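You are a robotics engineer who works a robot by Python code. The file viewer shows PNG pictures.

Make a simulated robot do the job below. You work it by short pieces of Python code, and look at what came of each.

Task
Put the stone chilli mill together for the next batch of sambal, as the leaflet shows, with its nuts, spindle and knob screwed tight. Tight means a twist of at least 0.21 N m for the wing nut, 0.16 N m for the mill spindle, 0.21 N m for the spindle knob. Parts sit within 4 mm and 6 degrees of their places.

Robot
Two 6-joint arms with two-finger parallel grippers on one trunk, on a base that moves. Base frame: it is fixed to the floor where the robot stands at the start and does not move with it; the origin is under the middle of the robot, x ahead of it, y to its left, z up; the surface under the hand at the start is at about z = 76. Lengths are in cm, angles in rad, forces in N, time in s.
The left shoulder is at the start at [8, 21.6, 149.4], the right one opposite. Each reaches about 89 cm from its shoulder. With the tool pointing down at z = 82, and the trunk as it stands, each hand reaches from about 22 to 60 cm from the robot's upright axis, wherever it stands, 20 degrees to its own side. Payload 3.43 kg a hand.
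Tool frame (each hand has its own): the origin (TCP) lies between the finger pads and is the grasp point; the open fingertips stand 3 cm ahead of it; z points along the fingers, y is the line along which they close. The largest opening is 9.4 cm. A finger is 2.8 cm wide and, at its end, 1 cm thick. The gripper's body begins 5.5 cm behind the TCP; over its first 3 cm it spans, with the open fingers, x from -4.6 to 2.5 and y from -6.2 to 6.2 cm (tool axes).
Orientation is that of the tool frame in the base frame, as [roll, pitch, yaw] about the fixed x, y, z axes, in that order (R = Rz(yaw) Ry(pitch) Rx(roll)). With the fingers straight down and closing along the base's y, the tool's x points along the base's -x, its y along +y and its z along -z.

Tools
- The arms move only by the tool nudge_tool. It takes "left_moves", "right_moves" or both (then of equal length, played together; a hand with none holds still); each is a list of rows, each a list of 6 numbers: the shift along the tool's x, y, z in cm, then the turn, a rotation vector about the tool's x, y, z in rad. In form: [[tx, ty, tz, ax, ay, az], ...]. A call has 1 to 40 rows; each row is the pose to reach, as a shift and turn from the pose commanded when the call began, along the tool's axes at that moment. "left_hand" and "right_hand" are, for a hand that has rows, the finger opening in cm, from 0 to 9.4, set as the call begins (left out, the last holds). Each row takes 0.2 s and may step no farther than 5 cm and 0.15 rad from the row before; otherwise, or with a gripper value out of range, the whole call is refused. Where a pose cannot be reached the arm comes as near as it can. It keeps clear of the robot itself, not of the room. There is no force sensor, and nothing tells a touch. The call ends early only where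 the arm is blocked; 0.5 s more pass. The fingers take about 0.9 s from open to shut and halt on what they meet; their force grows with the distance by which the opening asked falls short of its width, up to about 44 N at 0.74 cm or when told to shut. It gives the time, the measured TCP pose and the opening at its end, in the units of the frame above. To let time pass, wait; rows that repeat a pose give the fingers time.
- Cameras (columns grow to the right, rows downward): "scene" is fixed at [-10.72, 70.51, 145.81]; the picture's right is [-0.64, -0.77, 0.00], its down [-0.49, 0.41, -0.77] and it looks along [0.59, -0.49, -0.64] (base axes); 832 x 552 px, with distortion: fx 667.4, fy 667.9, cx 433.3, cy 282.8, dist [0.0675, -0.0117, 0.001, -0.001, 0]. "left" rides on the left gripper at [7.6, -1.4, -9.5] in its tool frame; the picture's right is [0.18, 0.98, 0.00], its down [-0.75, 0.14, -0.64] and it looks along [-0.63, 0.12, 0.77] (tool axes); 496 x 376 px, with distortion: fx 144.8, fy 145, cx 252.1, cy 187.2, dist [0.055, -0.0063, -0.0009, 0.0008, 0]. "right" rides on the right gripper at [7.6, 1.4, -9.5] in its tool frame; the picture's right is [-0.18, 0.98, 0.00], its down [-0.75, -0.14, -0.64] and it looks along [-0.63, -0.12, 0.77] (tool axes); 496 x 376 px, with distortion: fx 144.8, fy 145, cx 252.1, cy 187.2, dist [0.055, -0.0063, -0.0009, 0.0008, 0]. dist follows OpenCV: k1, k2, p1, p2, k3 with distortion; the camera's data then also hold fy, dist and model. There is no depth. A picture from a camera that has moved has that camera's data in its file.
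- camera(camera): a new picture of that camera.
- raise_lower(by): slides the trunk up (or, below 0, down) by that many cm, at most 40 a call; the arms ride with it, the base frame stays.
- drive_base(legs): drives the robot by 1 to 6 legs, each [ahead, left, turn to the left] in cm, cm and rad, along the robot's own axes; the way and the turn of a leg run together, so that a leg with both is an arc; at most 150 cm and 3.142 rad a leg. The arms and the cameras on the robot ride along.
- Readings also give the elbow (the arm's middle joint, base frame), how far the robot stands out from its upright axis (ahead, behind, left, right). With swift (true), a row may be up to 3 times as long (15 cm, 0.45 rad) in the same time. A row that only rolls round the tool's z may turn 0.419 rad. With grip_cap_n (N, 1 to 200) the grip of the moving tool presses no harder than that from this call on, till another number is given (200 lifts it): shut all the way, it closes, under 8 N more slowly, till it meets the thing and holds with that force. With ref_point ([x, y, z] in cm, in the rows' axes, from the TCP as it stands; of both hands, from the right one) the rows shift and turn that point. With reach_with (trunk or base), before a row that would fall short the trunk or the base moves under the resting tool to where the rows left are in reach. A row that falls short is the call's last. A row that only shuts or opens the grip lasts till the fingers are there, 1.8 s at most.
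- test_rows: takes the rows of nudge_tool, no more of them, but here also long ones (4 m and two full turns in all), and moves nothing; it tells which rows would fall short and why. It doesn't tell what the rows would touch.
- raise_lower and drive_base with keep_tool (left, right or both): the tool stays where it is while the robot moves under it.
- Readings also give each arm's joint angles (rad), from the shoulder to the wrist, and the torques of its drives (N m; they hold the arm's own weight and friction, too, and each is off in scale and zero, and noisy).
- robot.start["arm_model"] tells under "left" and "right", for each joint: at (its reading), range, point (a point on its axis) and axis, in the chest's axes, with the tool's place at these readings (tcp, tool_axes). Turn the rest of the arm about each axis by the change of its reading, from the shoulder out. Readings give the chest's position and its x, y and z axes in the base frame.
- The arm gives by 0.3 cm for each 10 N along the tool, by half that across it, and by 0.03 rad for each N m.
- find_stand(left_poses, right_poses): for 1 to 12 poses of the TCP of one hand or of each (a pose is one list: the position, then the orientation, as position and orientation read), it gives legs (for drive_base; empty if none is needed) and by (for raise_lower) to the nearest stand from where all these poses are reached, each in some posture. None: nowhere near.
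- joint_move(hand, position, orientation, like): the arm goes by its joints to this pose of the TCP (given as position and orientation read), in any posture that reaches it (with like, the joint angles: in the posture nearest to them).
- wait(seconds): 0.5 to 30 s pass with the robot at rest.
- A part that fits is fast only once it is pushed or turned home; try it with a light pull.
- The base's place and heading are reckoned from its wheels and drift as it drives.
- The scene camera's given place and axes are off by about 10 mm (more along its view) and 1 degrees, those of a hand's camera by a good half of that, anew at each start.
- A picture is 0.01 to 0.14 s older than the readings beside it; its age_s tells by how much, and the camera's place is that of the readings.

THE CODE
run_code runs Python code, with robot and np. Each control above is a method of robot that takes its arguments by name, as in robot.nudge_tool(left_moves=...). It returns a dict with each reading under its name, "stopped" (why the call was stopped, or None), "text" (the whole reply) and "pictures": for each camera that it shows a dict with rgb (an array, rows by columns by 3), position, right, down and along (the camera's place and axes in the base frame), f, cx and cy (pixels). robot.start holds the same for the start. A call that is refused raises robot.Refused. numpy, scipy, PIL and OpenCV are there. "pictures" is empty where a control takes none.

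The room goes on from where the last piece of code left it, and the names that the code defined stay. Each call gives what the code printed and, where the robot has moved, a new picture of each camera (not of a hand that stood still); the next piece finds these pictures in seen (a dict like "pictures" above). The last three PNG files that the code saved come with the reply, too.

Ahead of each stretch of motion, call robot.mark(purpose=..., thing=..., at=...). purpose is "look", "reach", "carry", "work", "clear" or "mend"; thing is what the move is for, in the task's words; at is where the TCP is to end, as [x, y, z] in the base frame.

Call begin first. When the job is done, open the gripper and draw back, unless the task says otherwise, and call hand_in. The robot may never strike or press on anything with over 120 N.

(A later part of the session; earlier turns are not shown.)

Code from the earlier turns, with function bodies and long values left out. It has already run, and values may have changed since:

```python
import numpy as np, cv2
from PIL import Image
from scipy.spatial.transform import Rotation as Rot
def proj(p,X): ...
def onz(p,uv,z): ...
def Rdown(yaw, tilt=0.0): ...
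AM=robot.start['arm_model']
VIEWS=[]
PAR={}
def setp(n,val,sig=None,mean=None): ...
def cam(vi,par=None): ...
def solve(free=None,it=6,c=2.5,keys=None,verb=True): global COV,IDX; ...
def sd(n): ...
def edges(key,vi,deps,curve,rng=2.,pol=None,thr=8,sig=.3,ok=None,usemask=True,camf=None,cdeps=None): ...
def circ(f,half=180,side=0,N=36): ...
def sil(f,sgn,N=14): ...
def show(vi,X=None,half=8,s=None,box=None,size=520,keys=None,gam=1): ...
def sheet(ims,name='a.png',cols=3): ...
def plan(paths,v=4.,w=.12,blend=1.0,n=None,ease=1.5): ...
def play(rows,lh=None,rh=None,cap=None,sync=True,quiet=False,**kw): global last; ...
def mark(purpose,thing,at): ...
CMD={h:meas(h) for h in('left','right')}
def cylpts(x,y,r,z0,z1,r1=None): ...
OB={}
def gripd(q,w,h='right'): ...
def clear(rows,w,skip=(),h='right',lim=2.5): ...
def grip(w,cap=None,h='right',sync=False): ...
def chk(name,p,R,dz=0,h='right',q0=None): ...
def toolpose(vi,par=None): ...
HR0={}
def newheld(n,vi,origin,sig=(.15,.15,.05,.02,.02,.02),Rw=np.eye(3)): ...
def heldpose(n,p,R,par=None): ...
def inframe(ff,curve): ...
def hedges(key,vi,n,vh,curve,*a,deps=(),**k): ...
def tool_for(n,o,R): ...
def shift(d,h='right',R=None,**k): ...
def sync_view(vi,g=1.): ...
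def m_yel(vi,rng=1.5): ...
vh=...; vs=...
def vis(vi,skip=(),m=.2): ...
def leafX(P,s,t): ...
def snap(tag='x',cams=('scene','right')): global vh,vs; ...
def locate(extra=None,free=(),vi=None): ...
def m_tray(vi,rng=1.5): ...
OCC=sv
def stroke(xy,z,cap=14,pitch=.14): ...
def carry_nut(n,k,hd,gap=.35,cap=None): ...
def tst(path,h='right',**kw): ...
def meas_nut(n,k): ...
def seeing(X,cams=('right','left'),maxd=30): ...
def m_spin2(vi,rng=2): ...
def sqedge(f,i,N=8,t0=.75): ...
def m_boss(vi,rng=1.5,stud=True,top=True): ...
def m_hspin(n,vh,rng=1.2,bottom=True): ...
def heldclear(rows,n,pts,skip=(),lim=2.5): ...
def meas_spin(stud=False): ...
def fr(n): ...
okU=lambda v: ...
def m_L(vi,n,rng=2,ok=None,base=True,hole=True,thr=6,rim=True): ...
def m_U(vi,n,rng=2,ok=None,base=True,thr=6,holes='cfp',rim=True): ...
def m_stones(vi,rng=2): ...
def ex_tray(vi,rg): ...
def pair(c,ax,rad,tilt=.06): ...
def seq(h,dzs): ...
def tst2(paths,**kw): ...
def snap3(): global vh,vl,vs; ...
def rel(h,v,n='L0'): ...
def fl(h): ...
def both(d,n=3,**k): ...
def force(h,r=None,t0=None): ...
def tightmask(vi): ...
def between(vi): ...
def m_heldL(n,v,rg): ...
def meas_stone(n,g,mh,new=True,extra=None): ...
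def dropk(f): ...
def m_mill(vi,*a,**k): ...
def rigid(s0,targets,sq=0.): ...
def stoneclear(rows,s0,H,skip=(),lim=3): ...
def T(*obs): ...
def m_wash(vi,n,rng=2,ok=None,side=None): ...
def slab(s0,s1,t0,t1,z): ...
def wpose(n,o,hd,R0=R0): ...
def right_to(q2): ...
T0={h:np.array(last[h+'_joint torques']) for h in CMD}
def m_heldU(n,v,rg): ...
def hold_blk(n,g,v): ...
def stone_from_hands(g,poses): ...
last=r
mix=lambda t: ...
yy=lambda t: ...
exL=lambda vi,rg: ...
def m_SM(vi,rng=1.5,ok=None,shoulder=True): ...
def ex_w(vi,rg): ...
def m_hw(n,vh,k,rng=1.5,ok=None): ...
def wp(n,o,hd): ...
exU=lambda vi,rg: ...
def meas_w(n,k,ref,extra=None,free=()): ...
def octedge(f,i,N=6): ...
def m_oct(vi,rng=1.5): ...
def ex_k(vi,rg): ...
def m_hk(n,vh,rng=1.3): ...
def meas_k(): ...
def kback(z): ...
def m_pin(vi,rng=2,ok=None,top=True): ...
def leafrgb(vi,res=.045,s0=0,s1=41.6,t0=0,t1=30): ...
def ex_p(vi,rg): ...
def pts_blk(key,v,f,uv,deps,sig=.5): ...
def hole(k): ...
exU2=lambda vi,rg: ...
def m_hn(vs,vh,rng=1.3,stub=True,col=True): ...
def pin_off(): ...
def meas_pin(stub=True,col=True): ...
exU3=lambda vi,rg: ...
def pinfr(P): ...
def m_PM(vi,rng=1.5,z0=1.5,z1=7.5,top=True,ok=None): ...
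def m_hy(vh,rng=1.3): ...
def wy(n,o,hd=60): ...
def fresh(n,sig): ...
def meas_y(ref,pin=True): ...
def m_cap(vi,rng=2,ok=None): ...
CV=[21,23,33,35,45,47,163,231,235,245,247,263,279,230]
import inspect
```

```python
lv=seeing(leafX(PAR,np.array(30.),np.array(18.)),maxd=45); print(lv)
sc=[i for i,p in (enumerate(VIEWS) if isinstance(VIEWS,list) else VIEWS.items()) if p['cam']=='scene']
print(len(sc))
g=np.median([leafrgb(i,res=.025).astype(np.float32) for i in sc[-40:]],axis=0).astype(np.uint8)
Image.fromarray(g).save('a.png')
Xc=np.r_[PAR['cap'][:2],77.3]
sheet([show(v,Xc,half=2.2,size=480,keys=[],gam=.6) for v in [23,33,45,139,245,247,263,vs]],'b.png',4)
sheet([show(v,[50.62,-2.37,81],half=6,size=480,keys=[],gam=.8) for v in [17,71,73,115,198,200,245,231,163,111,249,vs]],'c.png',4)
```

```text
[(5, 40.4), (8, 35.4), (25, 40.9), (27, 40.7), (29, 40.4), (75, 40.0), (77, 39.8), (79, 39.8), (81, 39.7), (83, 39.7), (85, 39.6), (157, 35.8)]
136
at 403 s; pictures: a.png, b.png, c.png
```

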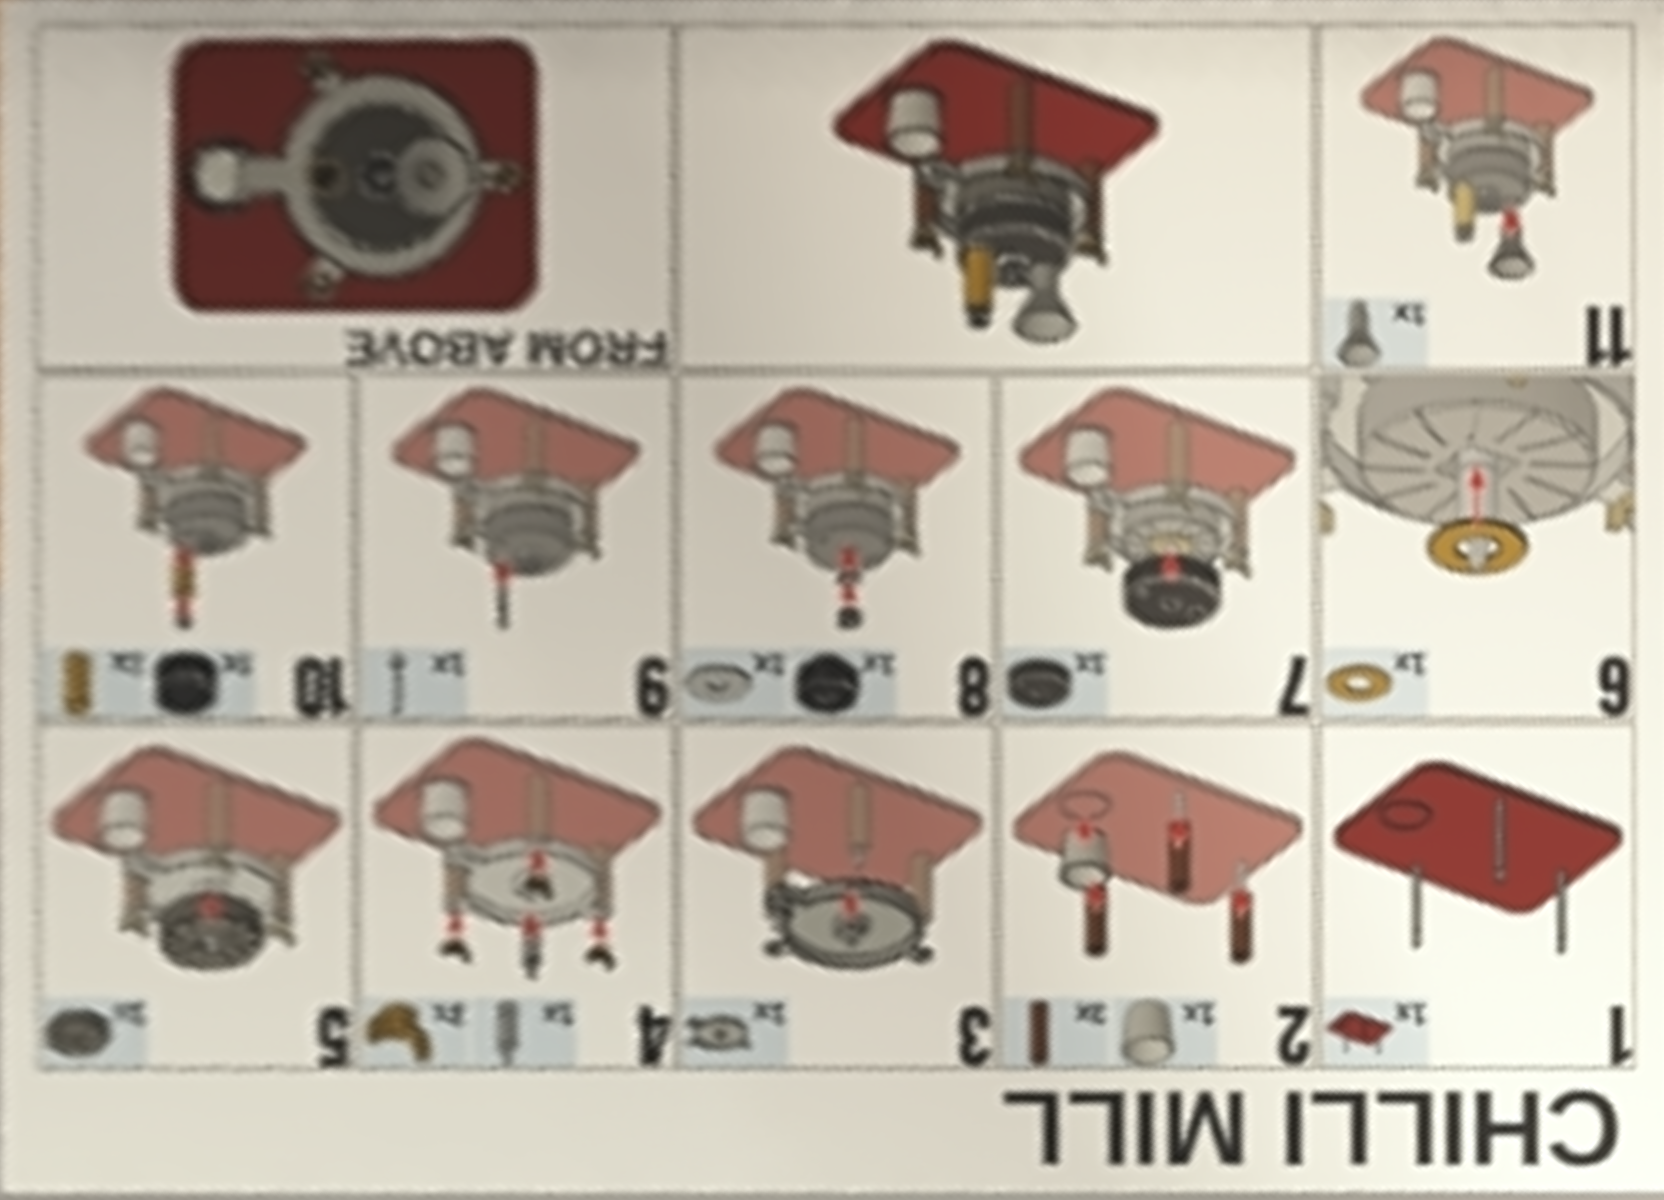

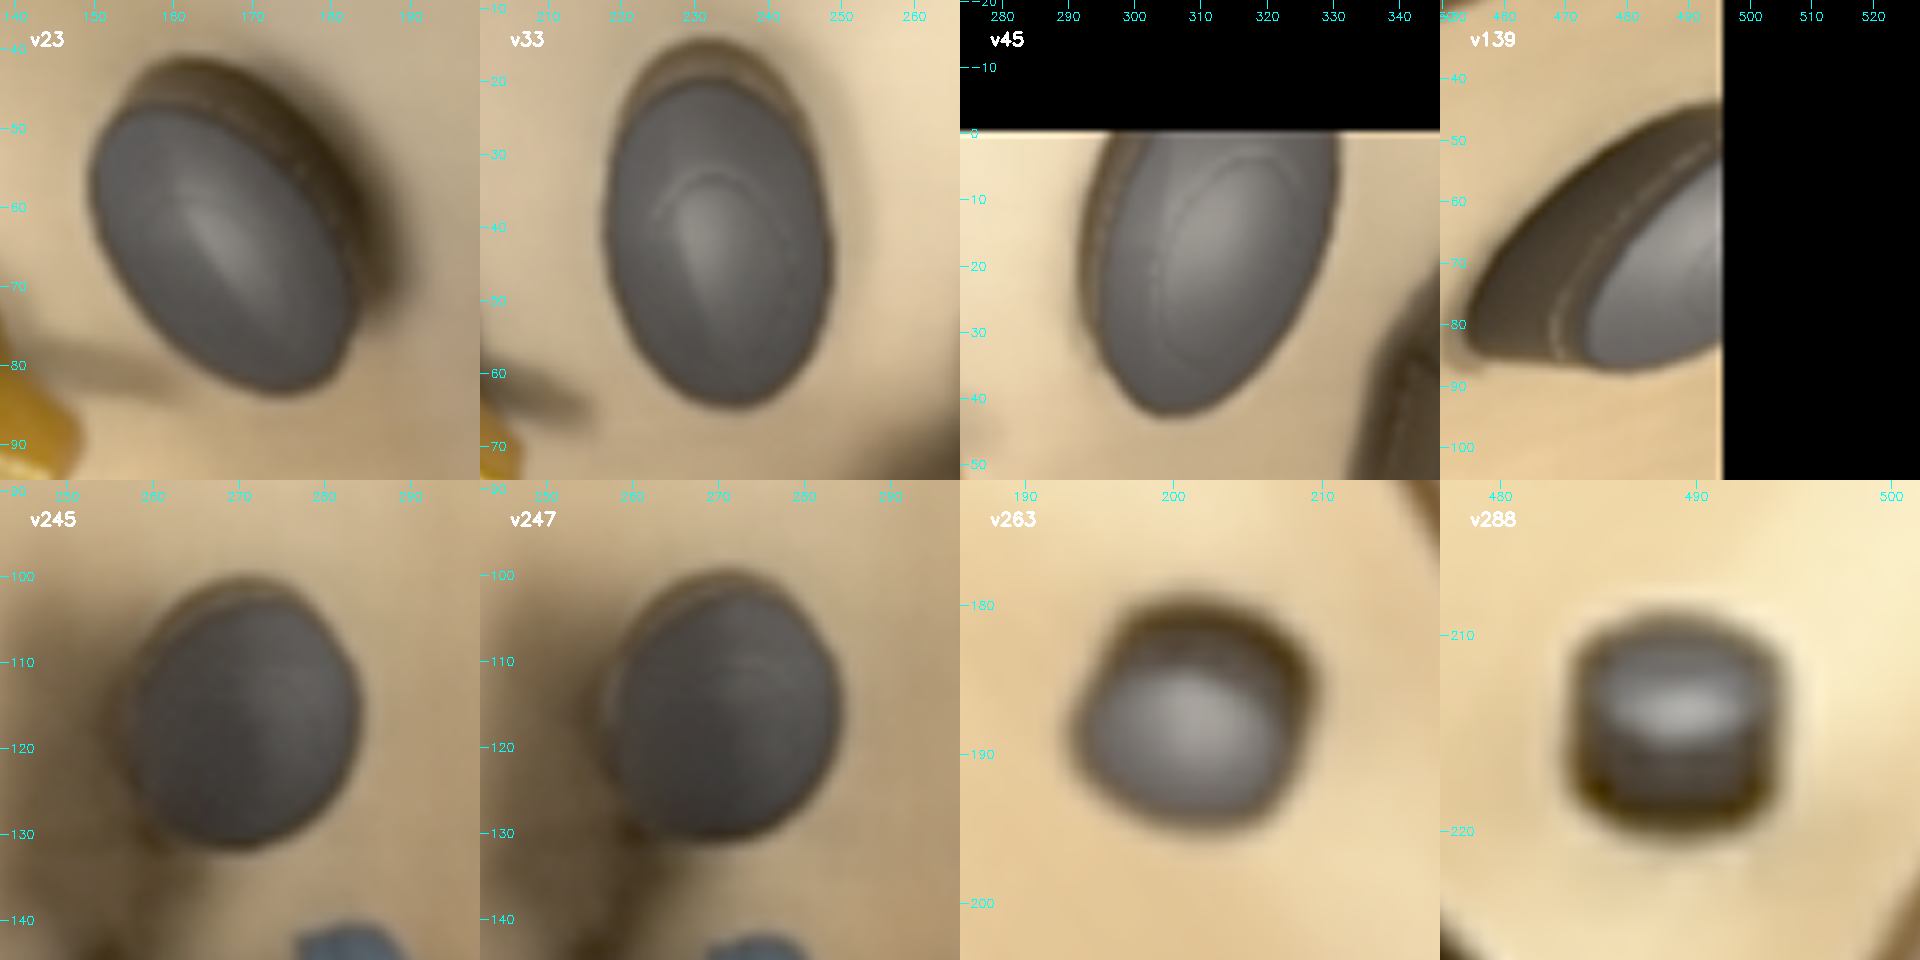

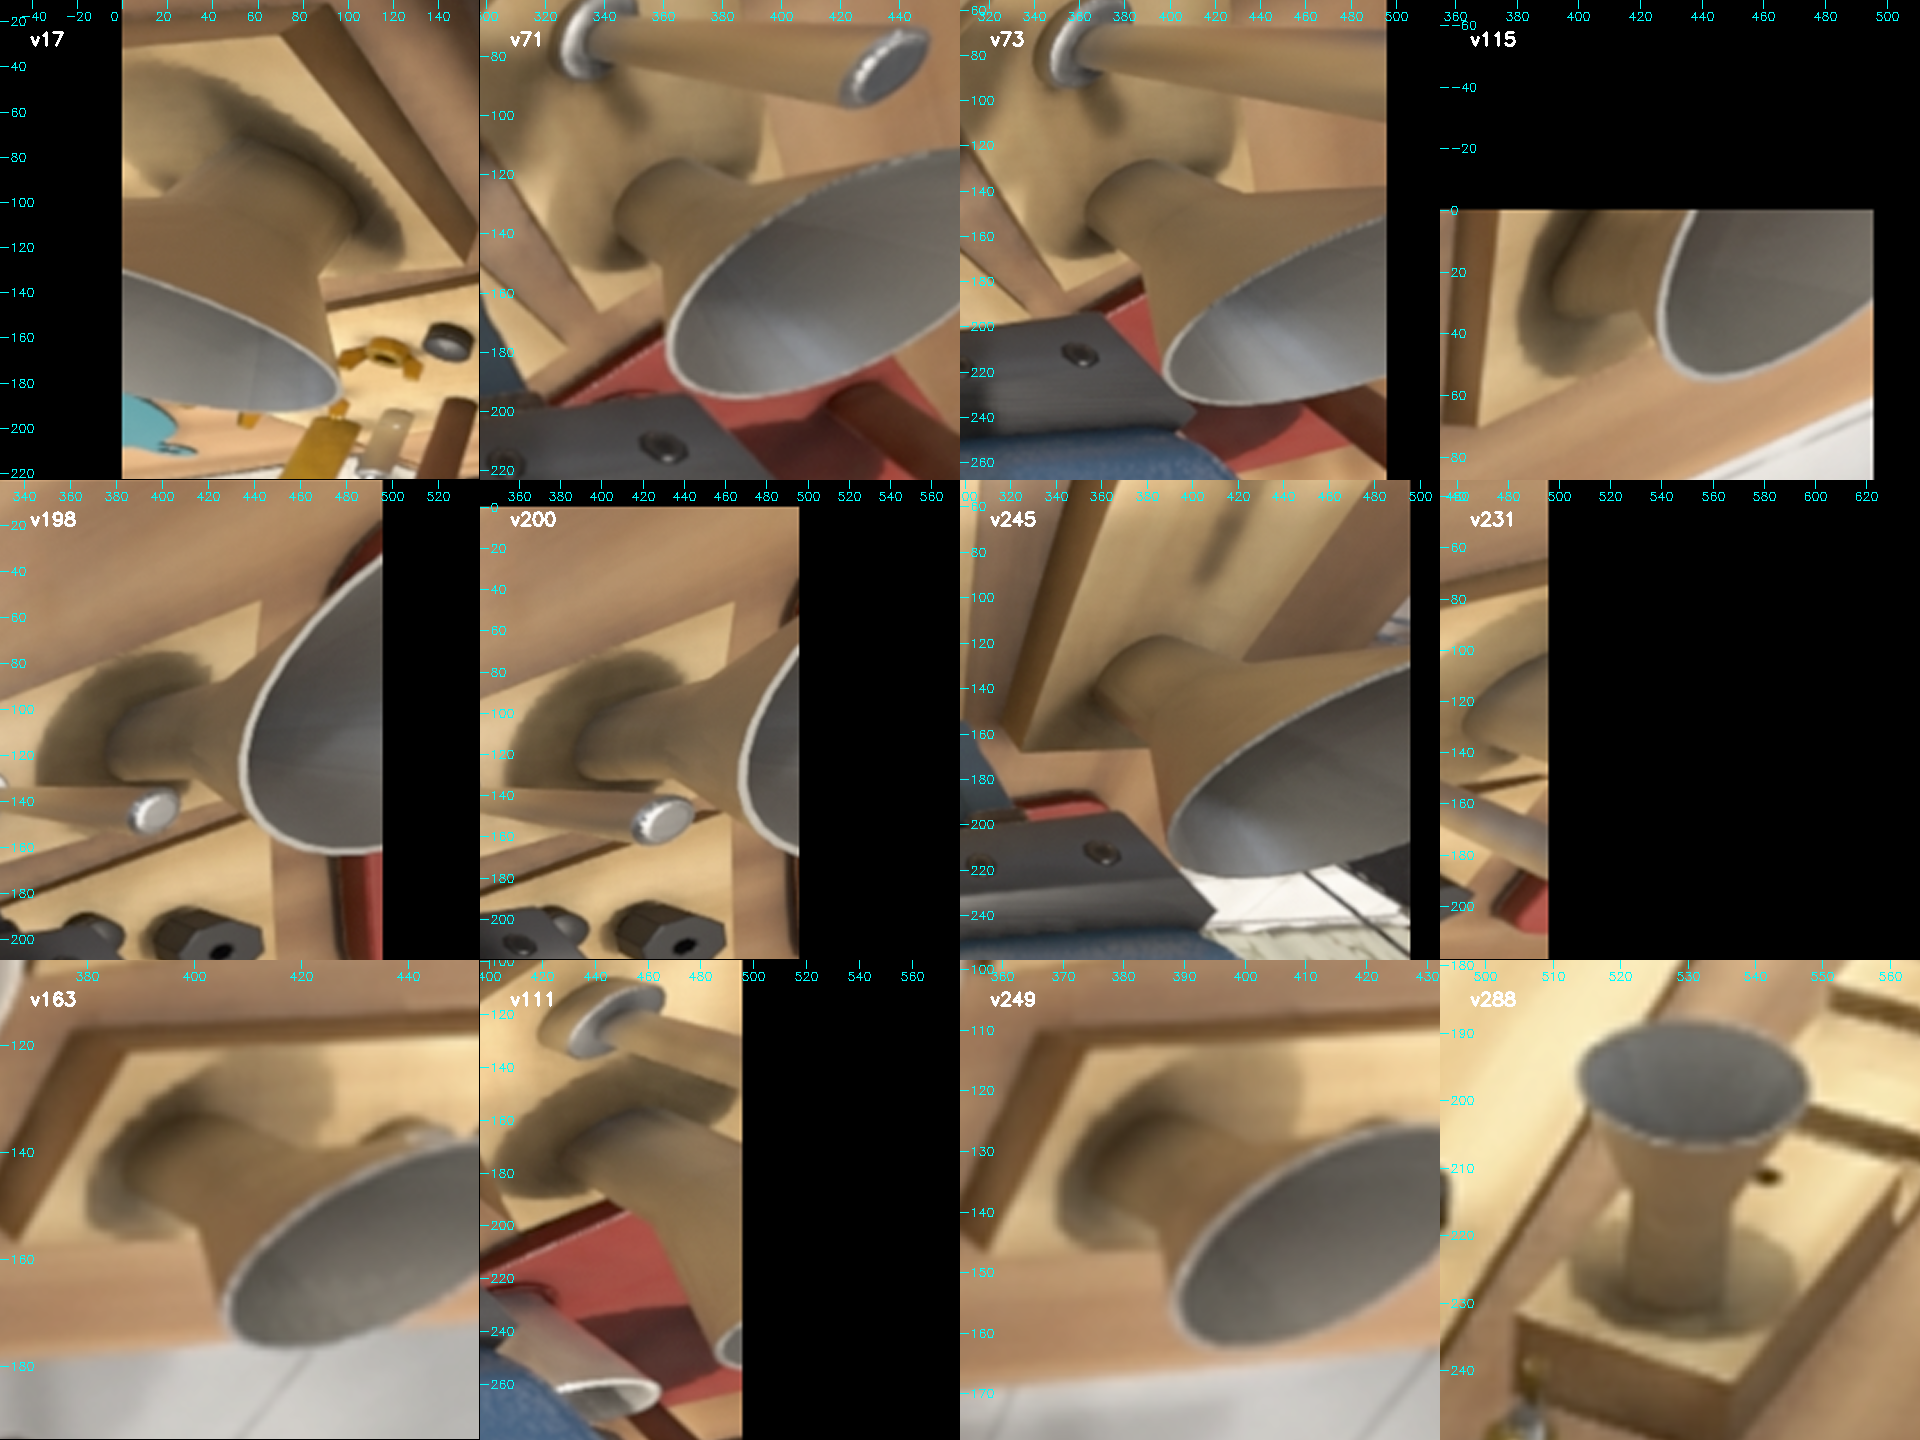

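```python
Cc=np.r_[PAR['cap'][:2],76.72]
def capTCP(base,hd,tl,off=0.,gap=.12):
    # TCP so that lowest fingertip corner is gap above base level, cap axis 'off' toward tool +x from the tip centre
    R=Rdown(np.radians(hd),tl); hx=-np.array([np.cos(np.radians(hd)),np.sin(np.radians(hd)),0])
    tip=np.array(base)-off*hx+[0,0,gap+1.4*np.sin(tl)]
    return tip-3.2*R[:,2],R
print(last['chest position'],last['right_joint angles'],AM['right']['range'])
for tl in(0,.08,.12,.16,.2):
    for hd in(20,40,60,80,100):
        print('tilt',tl,'hd',hd,end=' '); clear([capTCP(Cc,hd,tl)],3.6,skip=['cap'])
for tl in(0,.08,.12,.16,.2):
    for hd in(20,60,100):
        chk('place %.2f %d'%(tl,hd),*capTCP([48.09,17.06,99.2],hd,tl))
for tl in(.12,):
    for hd in(20,60,100): chk('pick %.2f %d'%(tl,hd),*capTCP(Cc,hd,tl))
```

```text
[8.64, 7.31, 147.11] [-0.367, -0.141, 0.0, 1.997, 0.065, -1.644, -0.23] [[-1.8675, 1.8675], [-1.15192, 2.16421], [0.0, 0.0], [0.03491, 2.56563], [-2.86234, 2.86234], [-2.00713, 2.00713], [-3.00197, 3.00197]]
tilt 0 hd 20 clearance {('peg', 'tip'): (0.64, 0), ('peg', 'finger'): (1.64, 0)}
tilt 0 hd 40 clearance {('funnel', 'body'): (1.88, 0), ('peg', 'tip'): (0.55, 0), ('peg', 'finger'): (1.64, 0)}
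tilt 0 hd 60 clearance {('funnel', 'finger'): (1.65, 0), ('funnel', 'body'): (1.07, 0), ('peg', 'tip'): (0.52, 0), ('peg', 'finger'): (1.67, 0)}
tilt 0 hd 80 clearance {('funnel', 'finger'): (1.42, 0), ('funnel', 'body'): (1.07, 0), ('peg', 'tip'): (1.36, 0), ('peg', 'finger'): (2.07, 0)}
tilt 0 hd 100 clearance {('funnel', 'finger'): (1.67, 0), ('funnel', 'body'): (1.07, 0), ('peg', 'tip'): (2.07, 0), ('peg', 'finger'): (2.35, 0)}
tilt 0.08 hd 20 clearance {('funnel', 'body'): (2.2, 0), ('peg', 'tip'): (0.64, 0), ('peg', 'finger'): (1.76, 0)}
tilt 0.08 hd 40 clearance {('funnel', 'finger'): (2.0, 0), ('funnel', 'body'): (1.29, 0), ('peg', 'tip'): (0.55, 0), ('peg', 'finger'): (1.66, 0)}
tilt 0.08 hd 60 clearance {('funnel', 'finger'): (1.19, 0), ('funnel', 'body'): (0.95, 0), ('peg', 'tip'): (0.46, 0), ('peg', 'finger'): (1.63, 0)}
tilt 0.08 hd 80 clearance {('funnel', 'finger'): (1.32, 0), ('funnel', 'body'): (0.95, 0), ('peg', 'tip'): (1.3, 0), ('peg', 'finger'): (1.94, 0)}
tilt 0.08 hd 100 clearance {('funnel', 'finger'): (1.67, 0), ('funnel', 'body'): (1.07, 0), ('peg', 'tip'): (2.0, 0), ('peg', 'finger'): (2.42, 0)}
tilt 0.12 hd 20 clearance {('funnel', 'body'): (1.87, 0), ('funnel', 'cam'): (2.46, 0), ('peg', 'tip'): (0.64, 0), ('peg', 'finger'): (1.82, 0)}
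tilt 0.12 hd 40 clearance {('funnel', 'finger'): (1.7, 0), ('funnel', 'body'): (1.02, 0), ('peg', 'tip'): (0.55, 0), ('peg', 'finger'): (1.67, 0)}
tilt 0.12 hd 60 clearance {('funnel', 'finger'): (1.0, 0), ('funnel', 'body'): (0.88, 0), ('peg', 'tip'): (0.44, 0), ('peg', 'finger'): (1.61, 0)}
tilt 0.12 hd 80 clearance {('funnel', 'finger'): (1.3, 0), ('funnel', 'body'): (0.87, 0), ('peg', 'tip'): (1.26, 0), ('peg', 'finger'): (1.88, 0)}
tilt 0.12 hd 100 clearance {('funnel', 'finger'): (1.67, 0), ('funnel', 'body'): (1.08, 0), ('peg', 'tip'): (1.97, 0), ('peg', 'finger'): (2.34, 0)}
tilt 0.16 hd 20 clearance {('funnel', 'finger'): (2.43, 0), ('funnel', 'body'): (1.54, 0), ('funnel', 'cam'): (2.03, 0), ('peg', 'tip'): (0.64, 0), ('peg', 'finger'): (1.89, 0)}
tilt 0.16 hd 40 clearance {('funnel', 'finger'): (1.4, 0), ('funnel', 'body'): (0.81, 0), ('funnel', 'cam'): (2.27, 0), ('peg', 'tip'): (0.55, 0), ('peg', 'finger'): (1.68, 0)}
tilt 0.16 hd 60 clearance {('funnel', 'finger'): (0.78, 0), ('funnel', 'body'): (0.79, 0), ('peg', 'tip'): (0.42, 0), ('peg', 'finger'): (1.59, 0)}
tilt 0.16 hd 80 clearance {('funnel', 'finger'): (1.3, 0), ('funnel', 'body'): (0.78, 0), ('peg', 'tip'): (1.23, 0), ('peg', 'finger'): (1.82, 0)}
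tilt 0.16 hd 100 clearance {('funnel', 'finger'): (1.67, 0), ('funnel', 'body'): (1.1, 0), ('peg', 'tip'): (1.93, 0), ('peg', 'finger'): (2.27, 0)}
tilt 0.2 hd 20 clearance {('funnel', 'finger'): (2.11, 0), ('funnel', 'body'): (1.2, 0), ('funnel', 'cam'): (1.62, 0), ('peg', 'tip'): (0.64, 0), ('peg', 'finger'): (1.95, 0)}
tilt 0.2 hd 40 clearance {('funnel', 'finger'): (1.1, 0), ('funnel', 'body'): (0.68, 0), ('funnel', 'cam'): (2.06, 0), ('peg', 'tip'): (0.55, 0), ('peg', 'finger'): (1.69, 0)}
tilt 0.2 hd 60 clearance {('funnel', 'finger'): (0.62, 0), ('funnel', 'body'): (0.69, 0), ('peg', 'tip'): (0.41, 0), ('peg', 'finger'): (1.57, 0)}
tilt 0.2 hd 80 clearance {('funnel', 'finger'): (1.3, 0), ('funnel', 'body'): (0.68, 0), ('peg', 'tip'): (1.19, 0), ('peg', 'finger'): (1.76, 0)}
tilt 0.2 hd 100 clearance {('funnel', 'finger'): (1.68, 0), ('funnel', 'body'): (1.14, 0), ('peg', 'tip'): (1.89, 0), ('peg', 'finger'): (2.19, 0)}
place 0.00 20 0 [-0.41  0.04  0.    2.03  0.   -2.07  0.49] err 0.00 margin -0.06 j6 elbow [ 24. -17. 111.]
place 0.00 60 0 [-0.41  0.04  0.    2.03  0.   -2.07 -0.2 ] err 0.00 margin -0.06 j6 elbow [ 24. -17. 111.]
place 0.00 100 0 [-0.41  0.04  0.    2.03  0.   -2.07 -0.9 ] err 0.00 margin -0.06 j6 elbow [ 24. -17. 111.]
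place 0.08 20 0 [-0.43 -0.    0.    2.08 -0.04 -2.01  0.5 ] err 0.00 margin -0.00 j6 elbow [ 22. -17. 111.]
place 0.08 60 0 [-0.4  -0.01  0.    2.09  0.02 -2.   -0.21] err 0.00 margin 0.01 j6 elbow [ 22. -17. 111.]
place 0.08 100 0 [-0.36  0.01  0.    2.07  0.07 -2.03 -0.91] err 0.00 margin -0.02 j6 elbow [ 23. -17. 111.]
place 0.12 20 0 [-0.45 -0.03  0.    2.11 -0.07 -1.97  0.51] err 0.00 margin 0.03 j6 elbow [ 21. -17. 111.]
place 0.12 60 0 [-0.39 -0.03  0.    2.11  0.03 -1.96 -0.21] err 0.00 margin 0.04 j6 elbow [ 21. -18. 111.]
place 0.12 100 0 [-0.34 -0.01  0.    2.08  0.11 -2.01 -0.92] err 0.00 margin 0.00 j6 elbow [ 22. -17. 111.]
place 0.16 20 0 [-0.46 -0.05  0.    2.13 -0.09 -1.94  0.51] err 0.00 margin 0.07 j6 elbow [ 21. -18. 111.]
place 0.16 60 0 [-0.38 -0.06  0.    2.14  0.04 -1.92 -0.21] err 0.00 margin 0.08 j6 elbow [ 20. -18. 111.]
place 0.16 100 0 [-0.32 -0.02  0.    2.1   0.15 -1.98 -0.93] err 0.00 margin 0.02 j6 elbow [ 22. -18. 111.]
place 0.20 20 0 [-0.48 -0.07  0.    2.15 -0.11 -1.9   0.52] err 0.00 margin 0.10 j6 elbow [ 20. -18. 111.]
place 0.20 60 0 [-0.38 -0.09  0.    2.16  0.05 -1.88 -0.22] err 0.00 margin 0.13 j6 elbow [ 19. -18. 111.]
place 0.20 100 0 [-0.29 -0.03  0.    2.11  0.18 -1.96 -0.94] err 0.00 margin 0.05 j6 elbow [ 21. -18. 111.]
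pick 0.12 20 0 [ 0.23 -0.06  0.    1.42  0.02 -1.24 -0.15] err 0.00 margin 0.76 j6 elbow [ 21. -19. 111.]
pick 0.12 60 0 [ 0.28 -0.03  0.    1.39  0.1  -1.29 -0.92] err 0.00 margin 0.72 j6 elbow [ 21. -19. 111.]
pick 0.12 100 0 [ 0.3   0.02  0.    1.33  0.12 -1.36 -1.63] err 0.00 margin 0.65 j6 elbow [ 23. -20. 111.]
at 403 s; pictures: none, as the robot has not moved
```

```python
p0,R0=CMD['right']; ex=np.array([np.cos(np.radians(240)),np.sin(np.radians(240)),0])
pg,Rg=capTCP(Cc,100,.2,off=.2); print(pg)
path=[(p0+ex*2+[0,0,.6],R0),(p0+ex*4.4+[0,0,1.0],R0),(pg+[-.6,1.2,9],Rg),(pg+[0,0,5],Rg),(pg+[0,0,.7],Rg)]
rows=tst2({'right':path},v=[1.6,2,4,3,1.8],w=.13,blend=.8)
clear(rows['right'],3.9)
for p,R in rows['right']: print(p.round(1))
```

```text
[59.005 -1.728 80.254]
14 every row is in reach
clearance {('spindle', 'tip'): (1.5, 0), ('uppM', 'tip'): (2.28, 0), ('knobM', 'tip'): (0.7, 0), ('pinM', 'tip'): (1.56, 0), ('pinM', 'finger'): (1.53, 0), ('yelM', 'tip'): (0.48, 0), ('yelM', 'finger'): (0.46, 0), ('funnel', 'tip'): (2.19, 8), ('funnel', 'finger'): (1.49, 10), ('cap', 'tip'): (0.72, 13), ('funnel', 'body'): (1.78, 13), ('peg', 'tip'): (2.26, 13), ('cap', 'finger'): (2.15, 13)}
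[47.7 16.3 96. ]
[47.  15.1 96.3]
[46.4 13.5 96.6]
[47.1 11.5 96. ]
[49.2  9.2 94.8]
[51.4  6.9 93.5]
[53.6  4.6 92.1]
[55.8  2.3 90.8]
[57.7  0.2 89.3]
[58.7 -1.1 87.1]
[59.  -1.6 84.9]
[59.  -1.7 83.1]
[59.  -1.7 81.5]
[59.  -1.7 81. ]
at 403 s; pictures: scene
```

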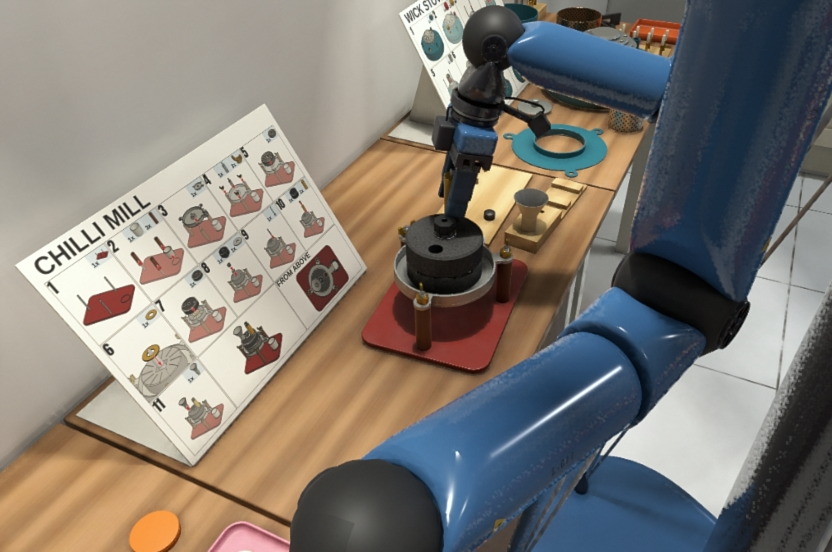

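```python
path=[(p0+ex*2+[0,0,.6],R0),(p0+ex*4.6+[0,0,1.2],R0),(pg+[0,1.2,9.5],Rg),(pg+[0,0,5],Rg),(pg+[0,0,.7],Rg)]
rows=plan({'right':path},v=[1.6,2,4,3,1.8],w=.13,blend=.8)
clear(rows['right'],3.9)
mark('reach','handle cap',pg)
play(rows,sync=False)
T0['right']=np.array(last['right_joint torques'])
snap()
def exC(vi,rg): m_cap(vi,rg); m_tray(vi,rg)
locate(exC)
p,R=toolpose(vh); print('tool',p,'want',pg,'d',p-pg,Rot.from_matrix(R@Rg.T).as_rotvec(),sd('v%d'%vh))
sheet([show(vh,Cc+[0,0,.6],half=4,size=640,gam=.7),show(vh,box=(0,0,496,376),size=850)],'a.png',2)
```

```text
clearance {('spindle', 'tip'): (1.5, 0), ('uppM', 'tip'): (2.28, 0), ('knobM', 'tip'): (0.71, 0), ('pinM', 'tip'): (1.56, 0), ('pinM', 'finger'): (1.53, 0), ('yelM', 'tip'): (0.48, 0), ('yelM', 'finger'): (0.46, 0), ('funnel', 'tip'): (2.43, 10), ('funnel', 'finger'): (1.52, 13), ('cap', 'tip'): (0.72, 13), ('funnel', 'body'): (1.78, 13), ('peg', 'tip'): (2.26, 13), ('cap', 'finger'): (2.15, 13)}
right t=406.6 at [59.07 -1.82 81.  ] W [ 52.77 -26.61  81.  ] err [ 0.07 -0.09  0.05] [-0.002  0.001 -0.   ] w 3.9 q [0.344, 0.021, 0.0, 1.358, 0.199, -1.4, -1.689] tq [-1.33, 6.67, 0.19, 7.98, 0.2, -0.36, 0.05] chest [8.64, 7.3, 147.11]
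views x {'scene': 290, 'right': 291}
tool [59.087 -1.802 80.929] want [59.005 -1.728 80.254] d [ 0.083 -0.074  0.675] [-0.003 -0.001  0.001] [0.001 0.001 0.001 0.019 0.022 0.021]
at 407 s; pictures: scene, right, a.png
```

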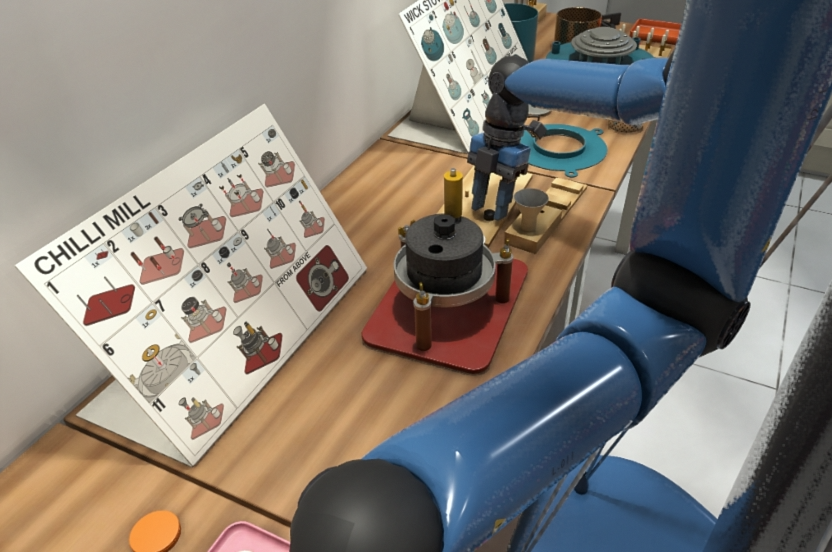

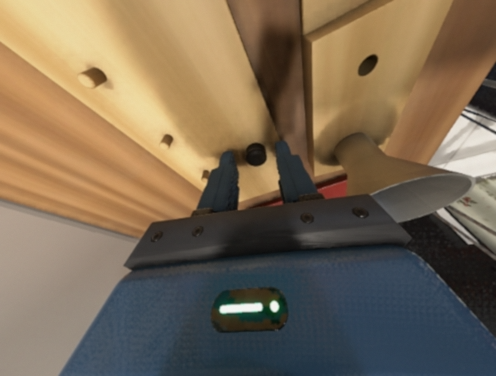

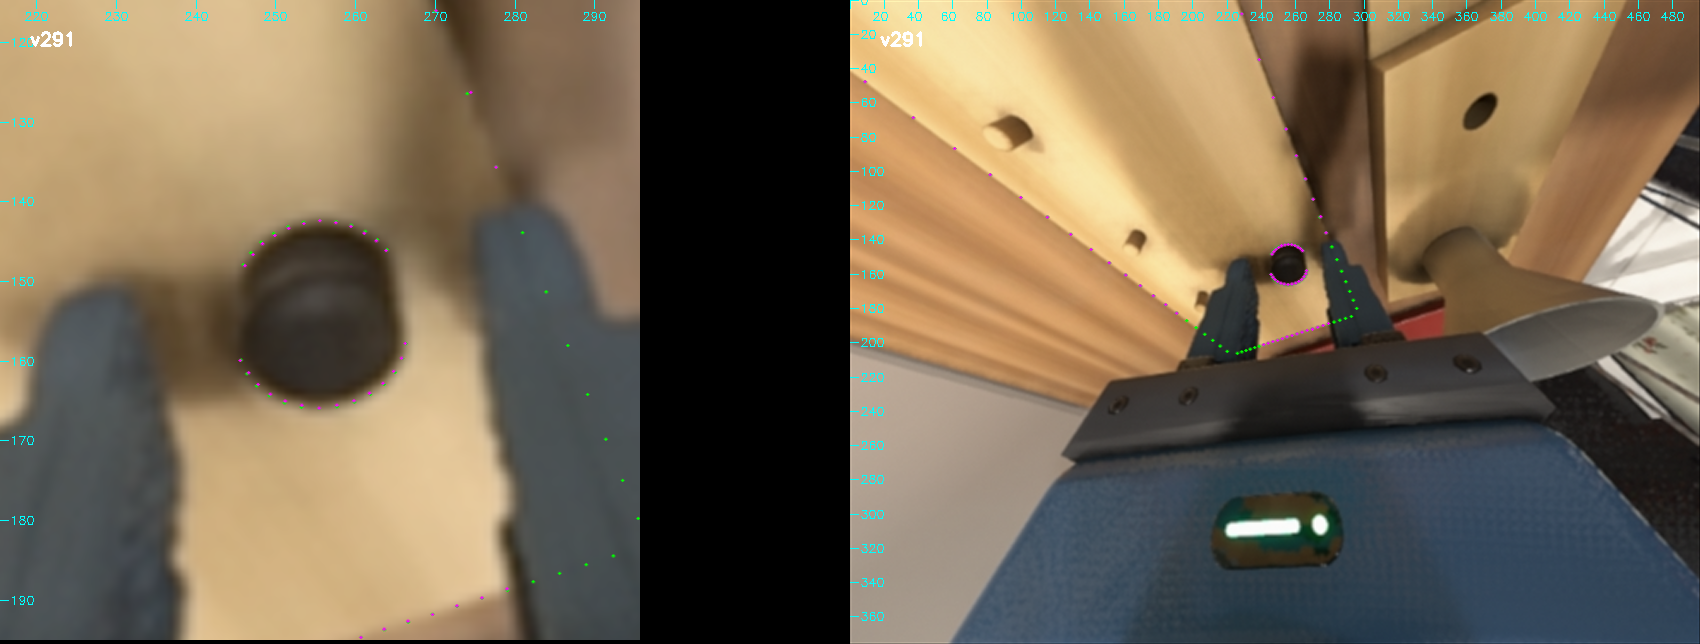

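```python
c=cam(vh); p,R=toolpose(vh)
for x in(.6,.8,1.0,1.2,1.4):
    print(x,[proj(c,p+R@[x,y,z]).round(1) for z in(3.0,3.2) for y in(-2.3,2.3)])
for n in HR0: print(n,(HR0[n]@PAR[n][:3]).round(2))
sheet([show(vs,Cc+[0,0,2],half=5,size=800,gam=.7),show(vh,box=(195,120,325,225),size=900,gam=.6,keys=[])],'a.png',2)
```

```text
0.6 [array([230.9, 158.5]), array([278.6, 149.8]), array([231.1, 157.5]), array([278.2, 148.9])]
0.8 [array([230.3, 156.7]), array([278.4, 147.8]), array([230.5, 155.7]), array([278.1, 146.9])]
1.0 [array([229.7, 154.8]), array([278.2, 145.8]), array([229.9, 153.8]), array([277.9, 144.9])]
1.2 [array([229.1, 152.9]), array([278.1, 143.7]), array([229.3, 151.9]), array([277.8, 142.8])]
1.4 [array([228.4, 150.9]), array([277.9, 141.6]), array([228.7, 150. ]), array([277.6, 140.7])]
H1 [ 2.15 -0.01  7.27]
H2 [2.31 0.01 7.03]
H2b [ 2.54 -0.03  8.19]
H3 [ 2.33 -0.03  7.11]
HP [ 0.14 -0.01  1.71]
HN1 [ 0.12 -0.    3.24]
HN2 [-0.06 -0.01  3.39]
HN3 [-0.03  0.    3.25]
HS [-0.02 -0.    5.09]
HW [ 0.05 -0.02  2.6 ]
HV [-0.16 -0.04  2.53]
HK [-0.05 -0.03  3.53]
HN [-0.04 -0.06  4.97]
HY [ 0.72 -0.03  4.36]
at 407 s; pictures: a.png
```

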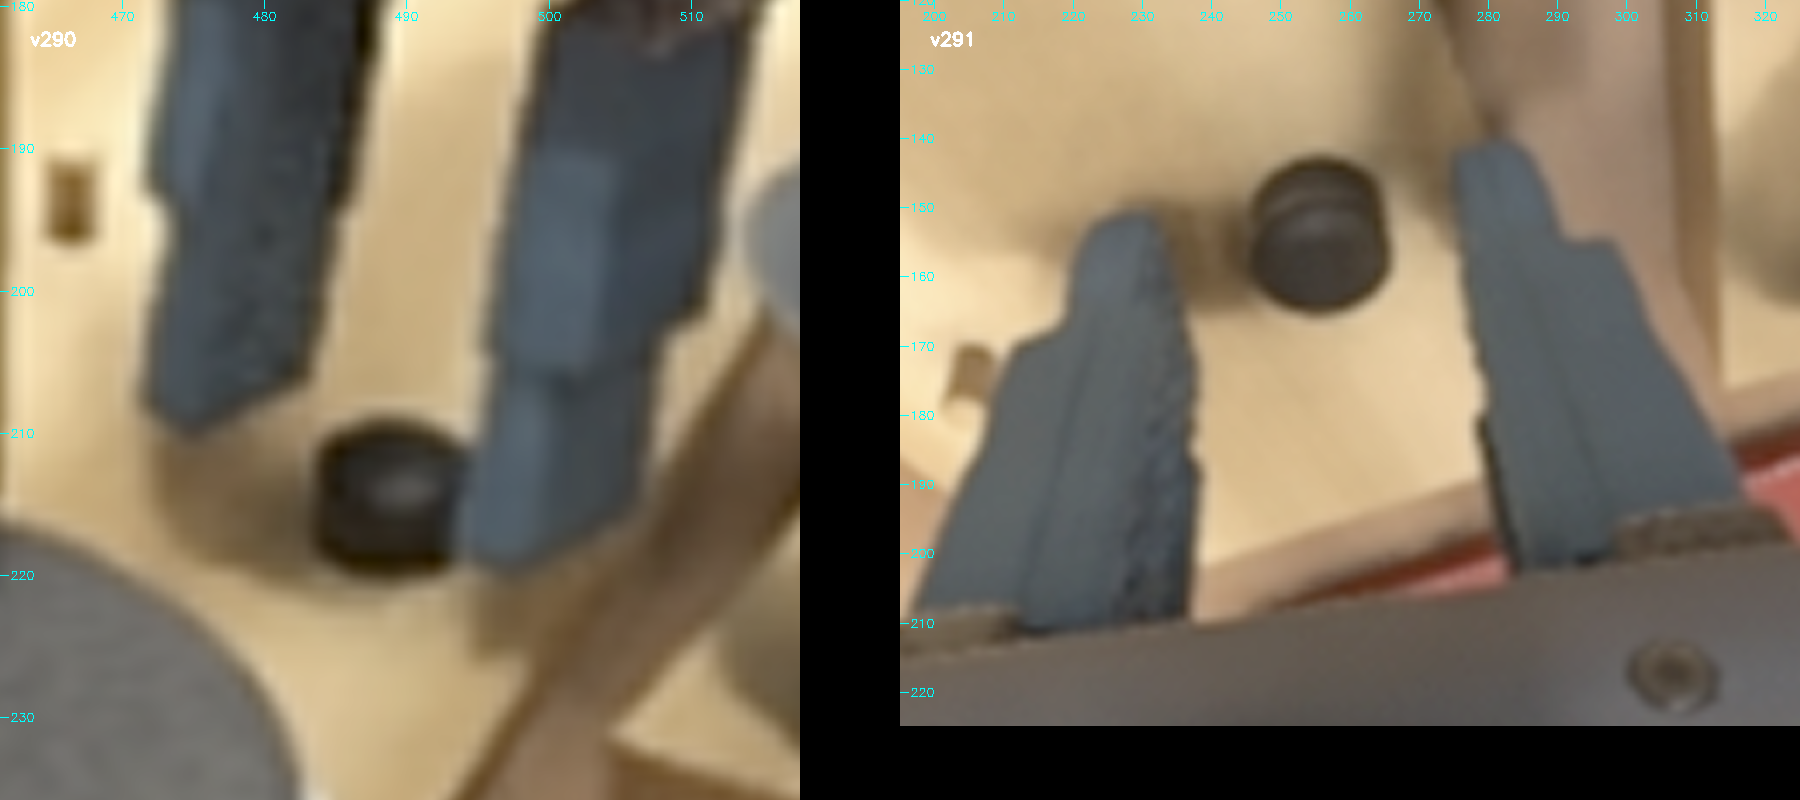

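```python
shift([-.07,.06,-.70],n=2)
print(force('right'))
grip(0,cap=200)
print(force('right'))
snap(); locate(lambda vi,rg:m_tray(vi,rg))
p,R=toolpose(vh); print('tool',p,'d',p-pg,sd('v%d'%vh))
sheet([show(vs,Cc+[0,0,2],half=5,size=800,gam=.7),show(vh,box=(215,115,305,205),size=800,gam=.6)],'a.png',2)
```

```text
right t=407.2 at [58.99 -1.73 80.37] W [ 52.73 -26.5   80.37] err [ 0.06 -0.06  0.12] [-0.003  0.003 -0.   ] w 3.9 q [0.344, 0.026, 0.0, 1.332, 0.201, -1.379, -1.695] tq [-1.03, 6.79, 0.2, 7.89, 0.3, -0.25, 0.05] chest [8.65, 7.3, 147.11]
[ 0.2 -0.5 -0.3]
right t=408.2 at [58.98 -1.79 80.27] W [ 52.7  -26.55  80.27] err [ 0.05 -0.12  0.02] [-0.002  0.001 -0.   ] w 1.97 q [0.346, 0.024, 0.0, 1.332, 0.199, -1.379, -1.696] tq [-0.94, 6.82, 0.21, 7.42, 0.3, -0.27, -0.02] chest [8.64, 7.3, 147.11]
[ 0.3 -0.4 -1. ]
views x {'scene': 292, 'right': 293}
tool [58.94  -1.763 80.256] d [-0.064 -0.036  0.001] [0.001 0.001 0.001 0.024 0.039 0.022]
at 408 s; pictures: scene, right, a.png
```

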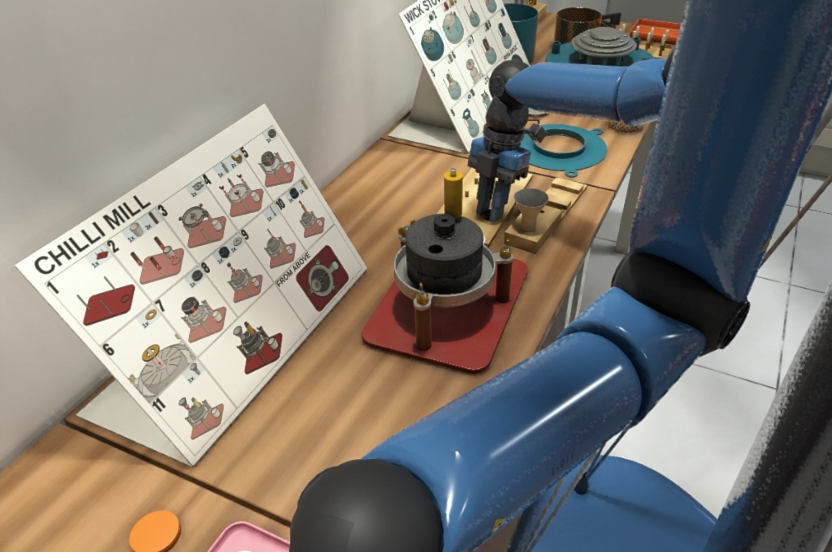

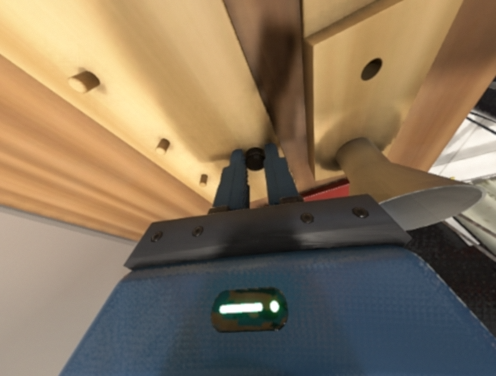

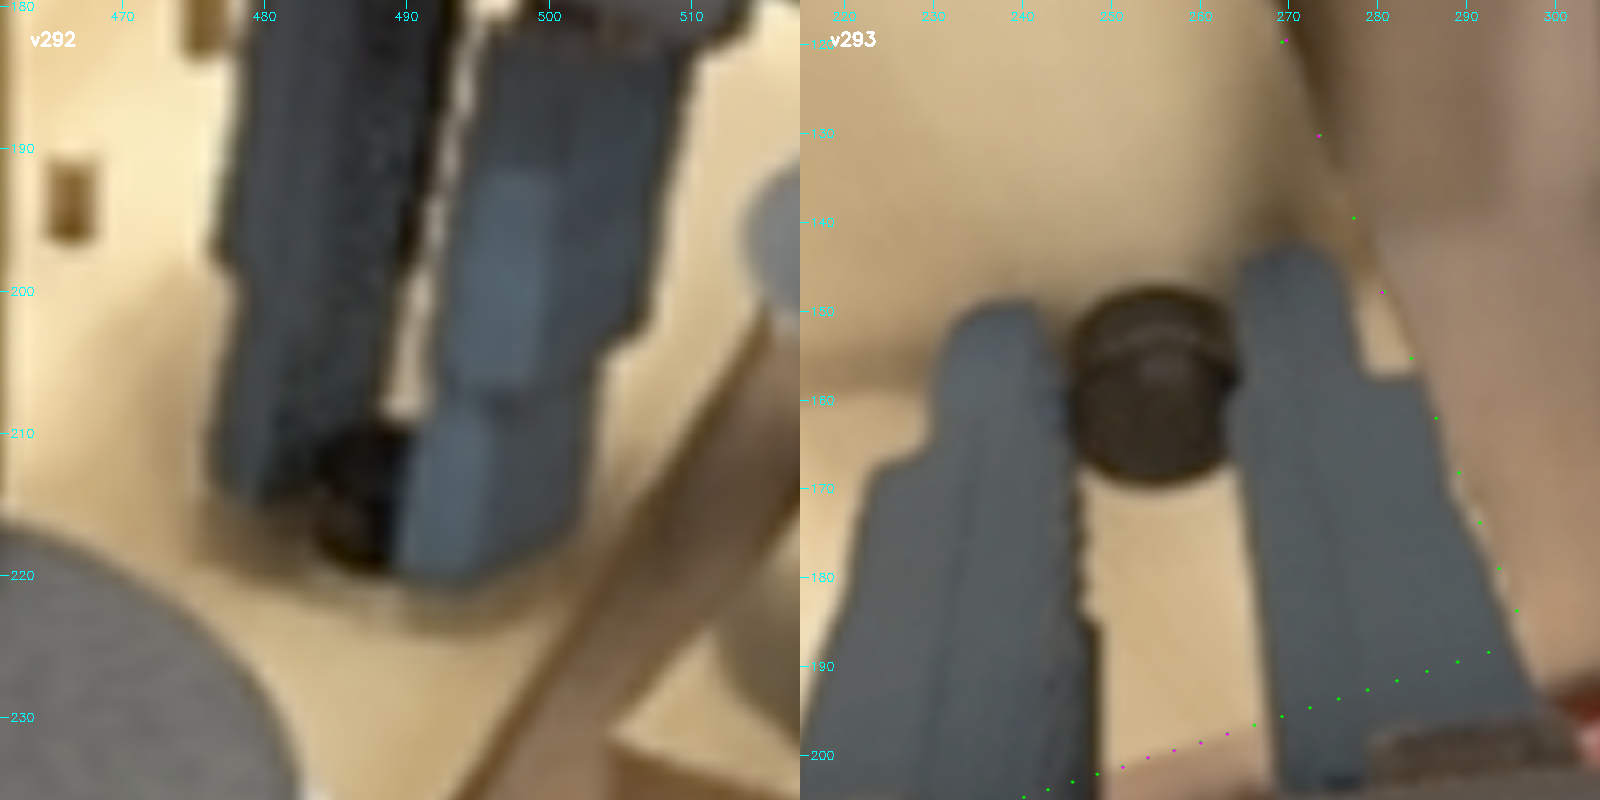

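```python
newheld('HC',vh,np.r_[PAR['cap'][:2],76.74],sig=(.12,.12,.02,.01,.01,.01))
HCH=PAR['cap'][3]-76.74
def m_hc(vh,rng=1.3,top=True,pol=(1,1,1)):
    hedges('b',vh,'HC',vh,circ(lambda P:(0,0,0,P['cap'][4]),55,0,12),rng,thr=3,usemask=False,pol=pol)
    if top: hedges('t',vh,'HC',vh,circ(lambda P:(0,0,HCH,P['cap'][2]),48,180,10),rng,thr=3,usemask=False,pol=pol)
for it in range(3): m_hc(vh); solve(['HC'],verb=False)
print(PAR['HC'],HR0['HC']@PAR['HC'][:3],sd('HC'),heldpose('HC',*toolpose(vh))[0])
vCpick=vh
im1=show(vh,box=(230,135,280,185),size=600,gam=.6)
def wc(o,hd=60,n='HC',tl=.2): R=Rdown(np.radians(hd),tl); return (tool_for(n,o,R),R)
o_,A_=pinfr(PAR); PT=o_+A_@[0,0,8.1]; print('pin top',PT,'axis',A_[:,2])
p0,R0=CMD['right']
path=[(p0+[0,0,2.5],R0),(p0+[0,.8,11],R0),wc(PT+[3.0,-5,1.3],66),wc(PT+[0,0,1.1],60),wc(PT+[0,0,.8],60)]
rows=tst2({'right':path},v=[1.6,3.5,4,2.2,1],w=.13,blend=.9)
clear(rows['right'],2.0,skip=['cap']); heldclear(rows['right'],'HC',cylpts(0,0,1.03,0,1.1),skip=['cap'])
chk('end',*rows['right'][-1]); sheet([im1],'a.png')
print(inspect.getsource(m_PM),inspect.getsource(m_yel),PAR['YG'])
```

```text
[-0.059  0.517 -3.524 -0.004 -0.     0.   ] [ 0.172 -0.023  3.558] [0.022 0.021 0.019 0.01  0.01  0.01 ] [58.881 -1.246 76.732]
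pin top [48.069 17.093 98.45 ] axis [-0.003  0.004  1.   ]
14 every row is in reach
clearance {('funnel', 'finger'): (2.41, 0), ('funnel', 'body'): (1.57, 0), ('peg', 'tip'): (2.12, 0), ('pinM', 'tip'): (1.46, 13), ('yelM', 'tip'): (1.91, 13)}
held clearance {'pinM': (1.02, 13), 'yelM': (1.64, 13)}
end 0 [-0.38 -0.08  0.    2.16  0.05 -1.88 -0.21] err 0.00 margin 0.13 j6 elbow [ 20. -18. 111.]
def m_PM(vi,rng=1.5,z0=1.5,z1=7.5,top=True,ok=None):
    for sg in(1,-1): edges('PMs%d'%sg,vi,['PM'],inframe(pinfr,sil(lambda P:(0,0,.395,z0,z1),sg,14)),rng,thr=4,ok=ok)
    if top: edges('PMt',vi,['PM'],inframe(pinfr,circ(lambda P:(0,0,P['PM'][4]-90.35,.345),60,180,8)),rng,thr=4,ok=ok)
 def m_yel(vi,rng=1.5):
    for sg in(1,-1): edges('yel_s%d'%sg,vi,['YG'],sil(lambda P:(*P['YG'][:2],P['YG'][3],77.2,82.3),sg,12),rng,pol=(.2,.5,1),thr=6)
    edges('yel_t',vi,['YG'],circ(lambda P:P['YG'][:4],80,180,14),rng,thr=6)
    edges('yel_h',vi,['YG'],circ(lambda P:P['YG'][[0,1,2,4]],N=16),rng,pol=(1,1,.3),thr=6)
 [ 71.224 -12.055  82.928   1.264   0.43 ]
at 408 s; pictures: scene, a.png
```

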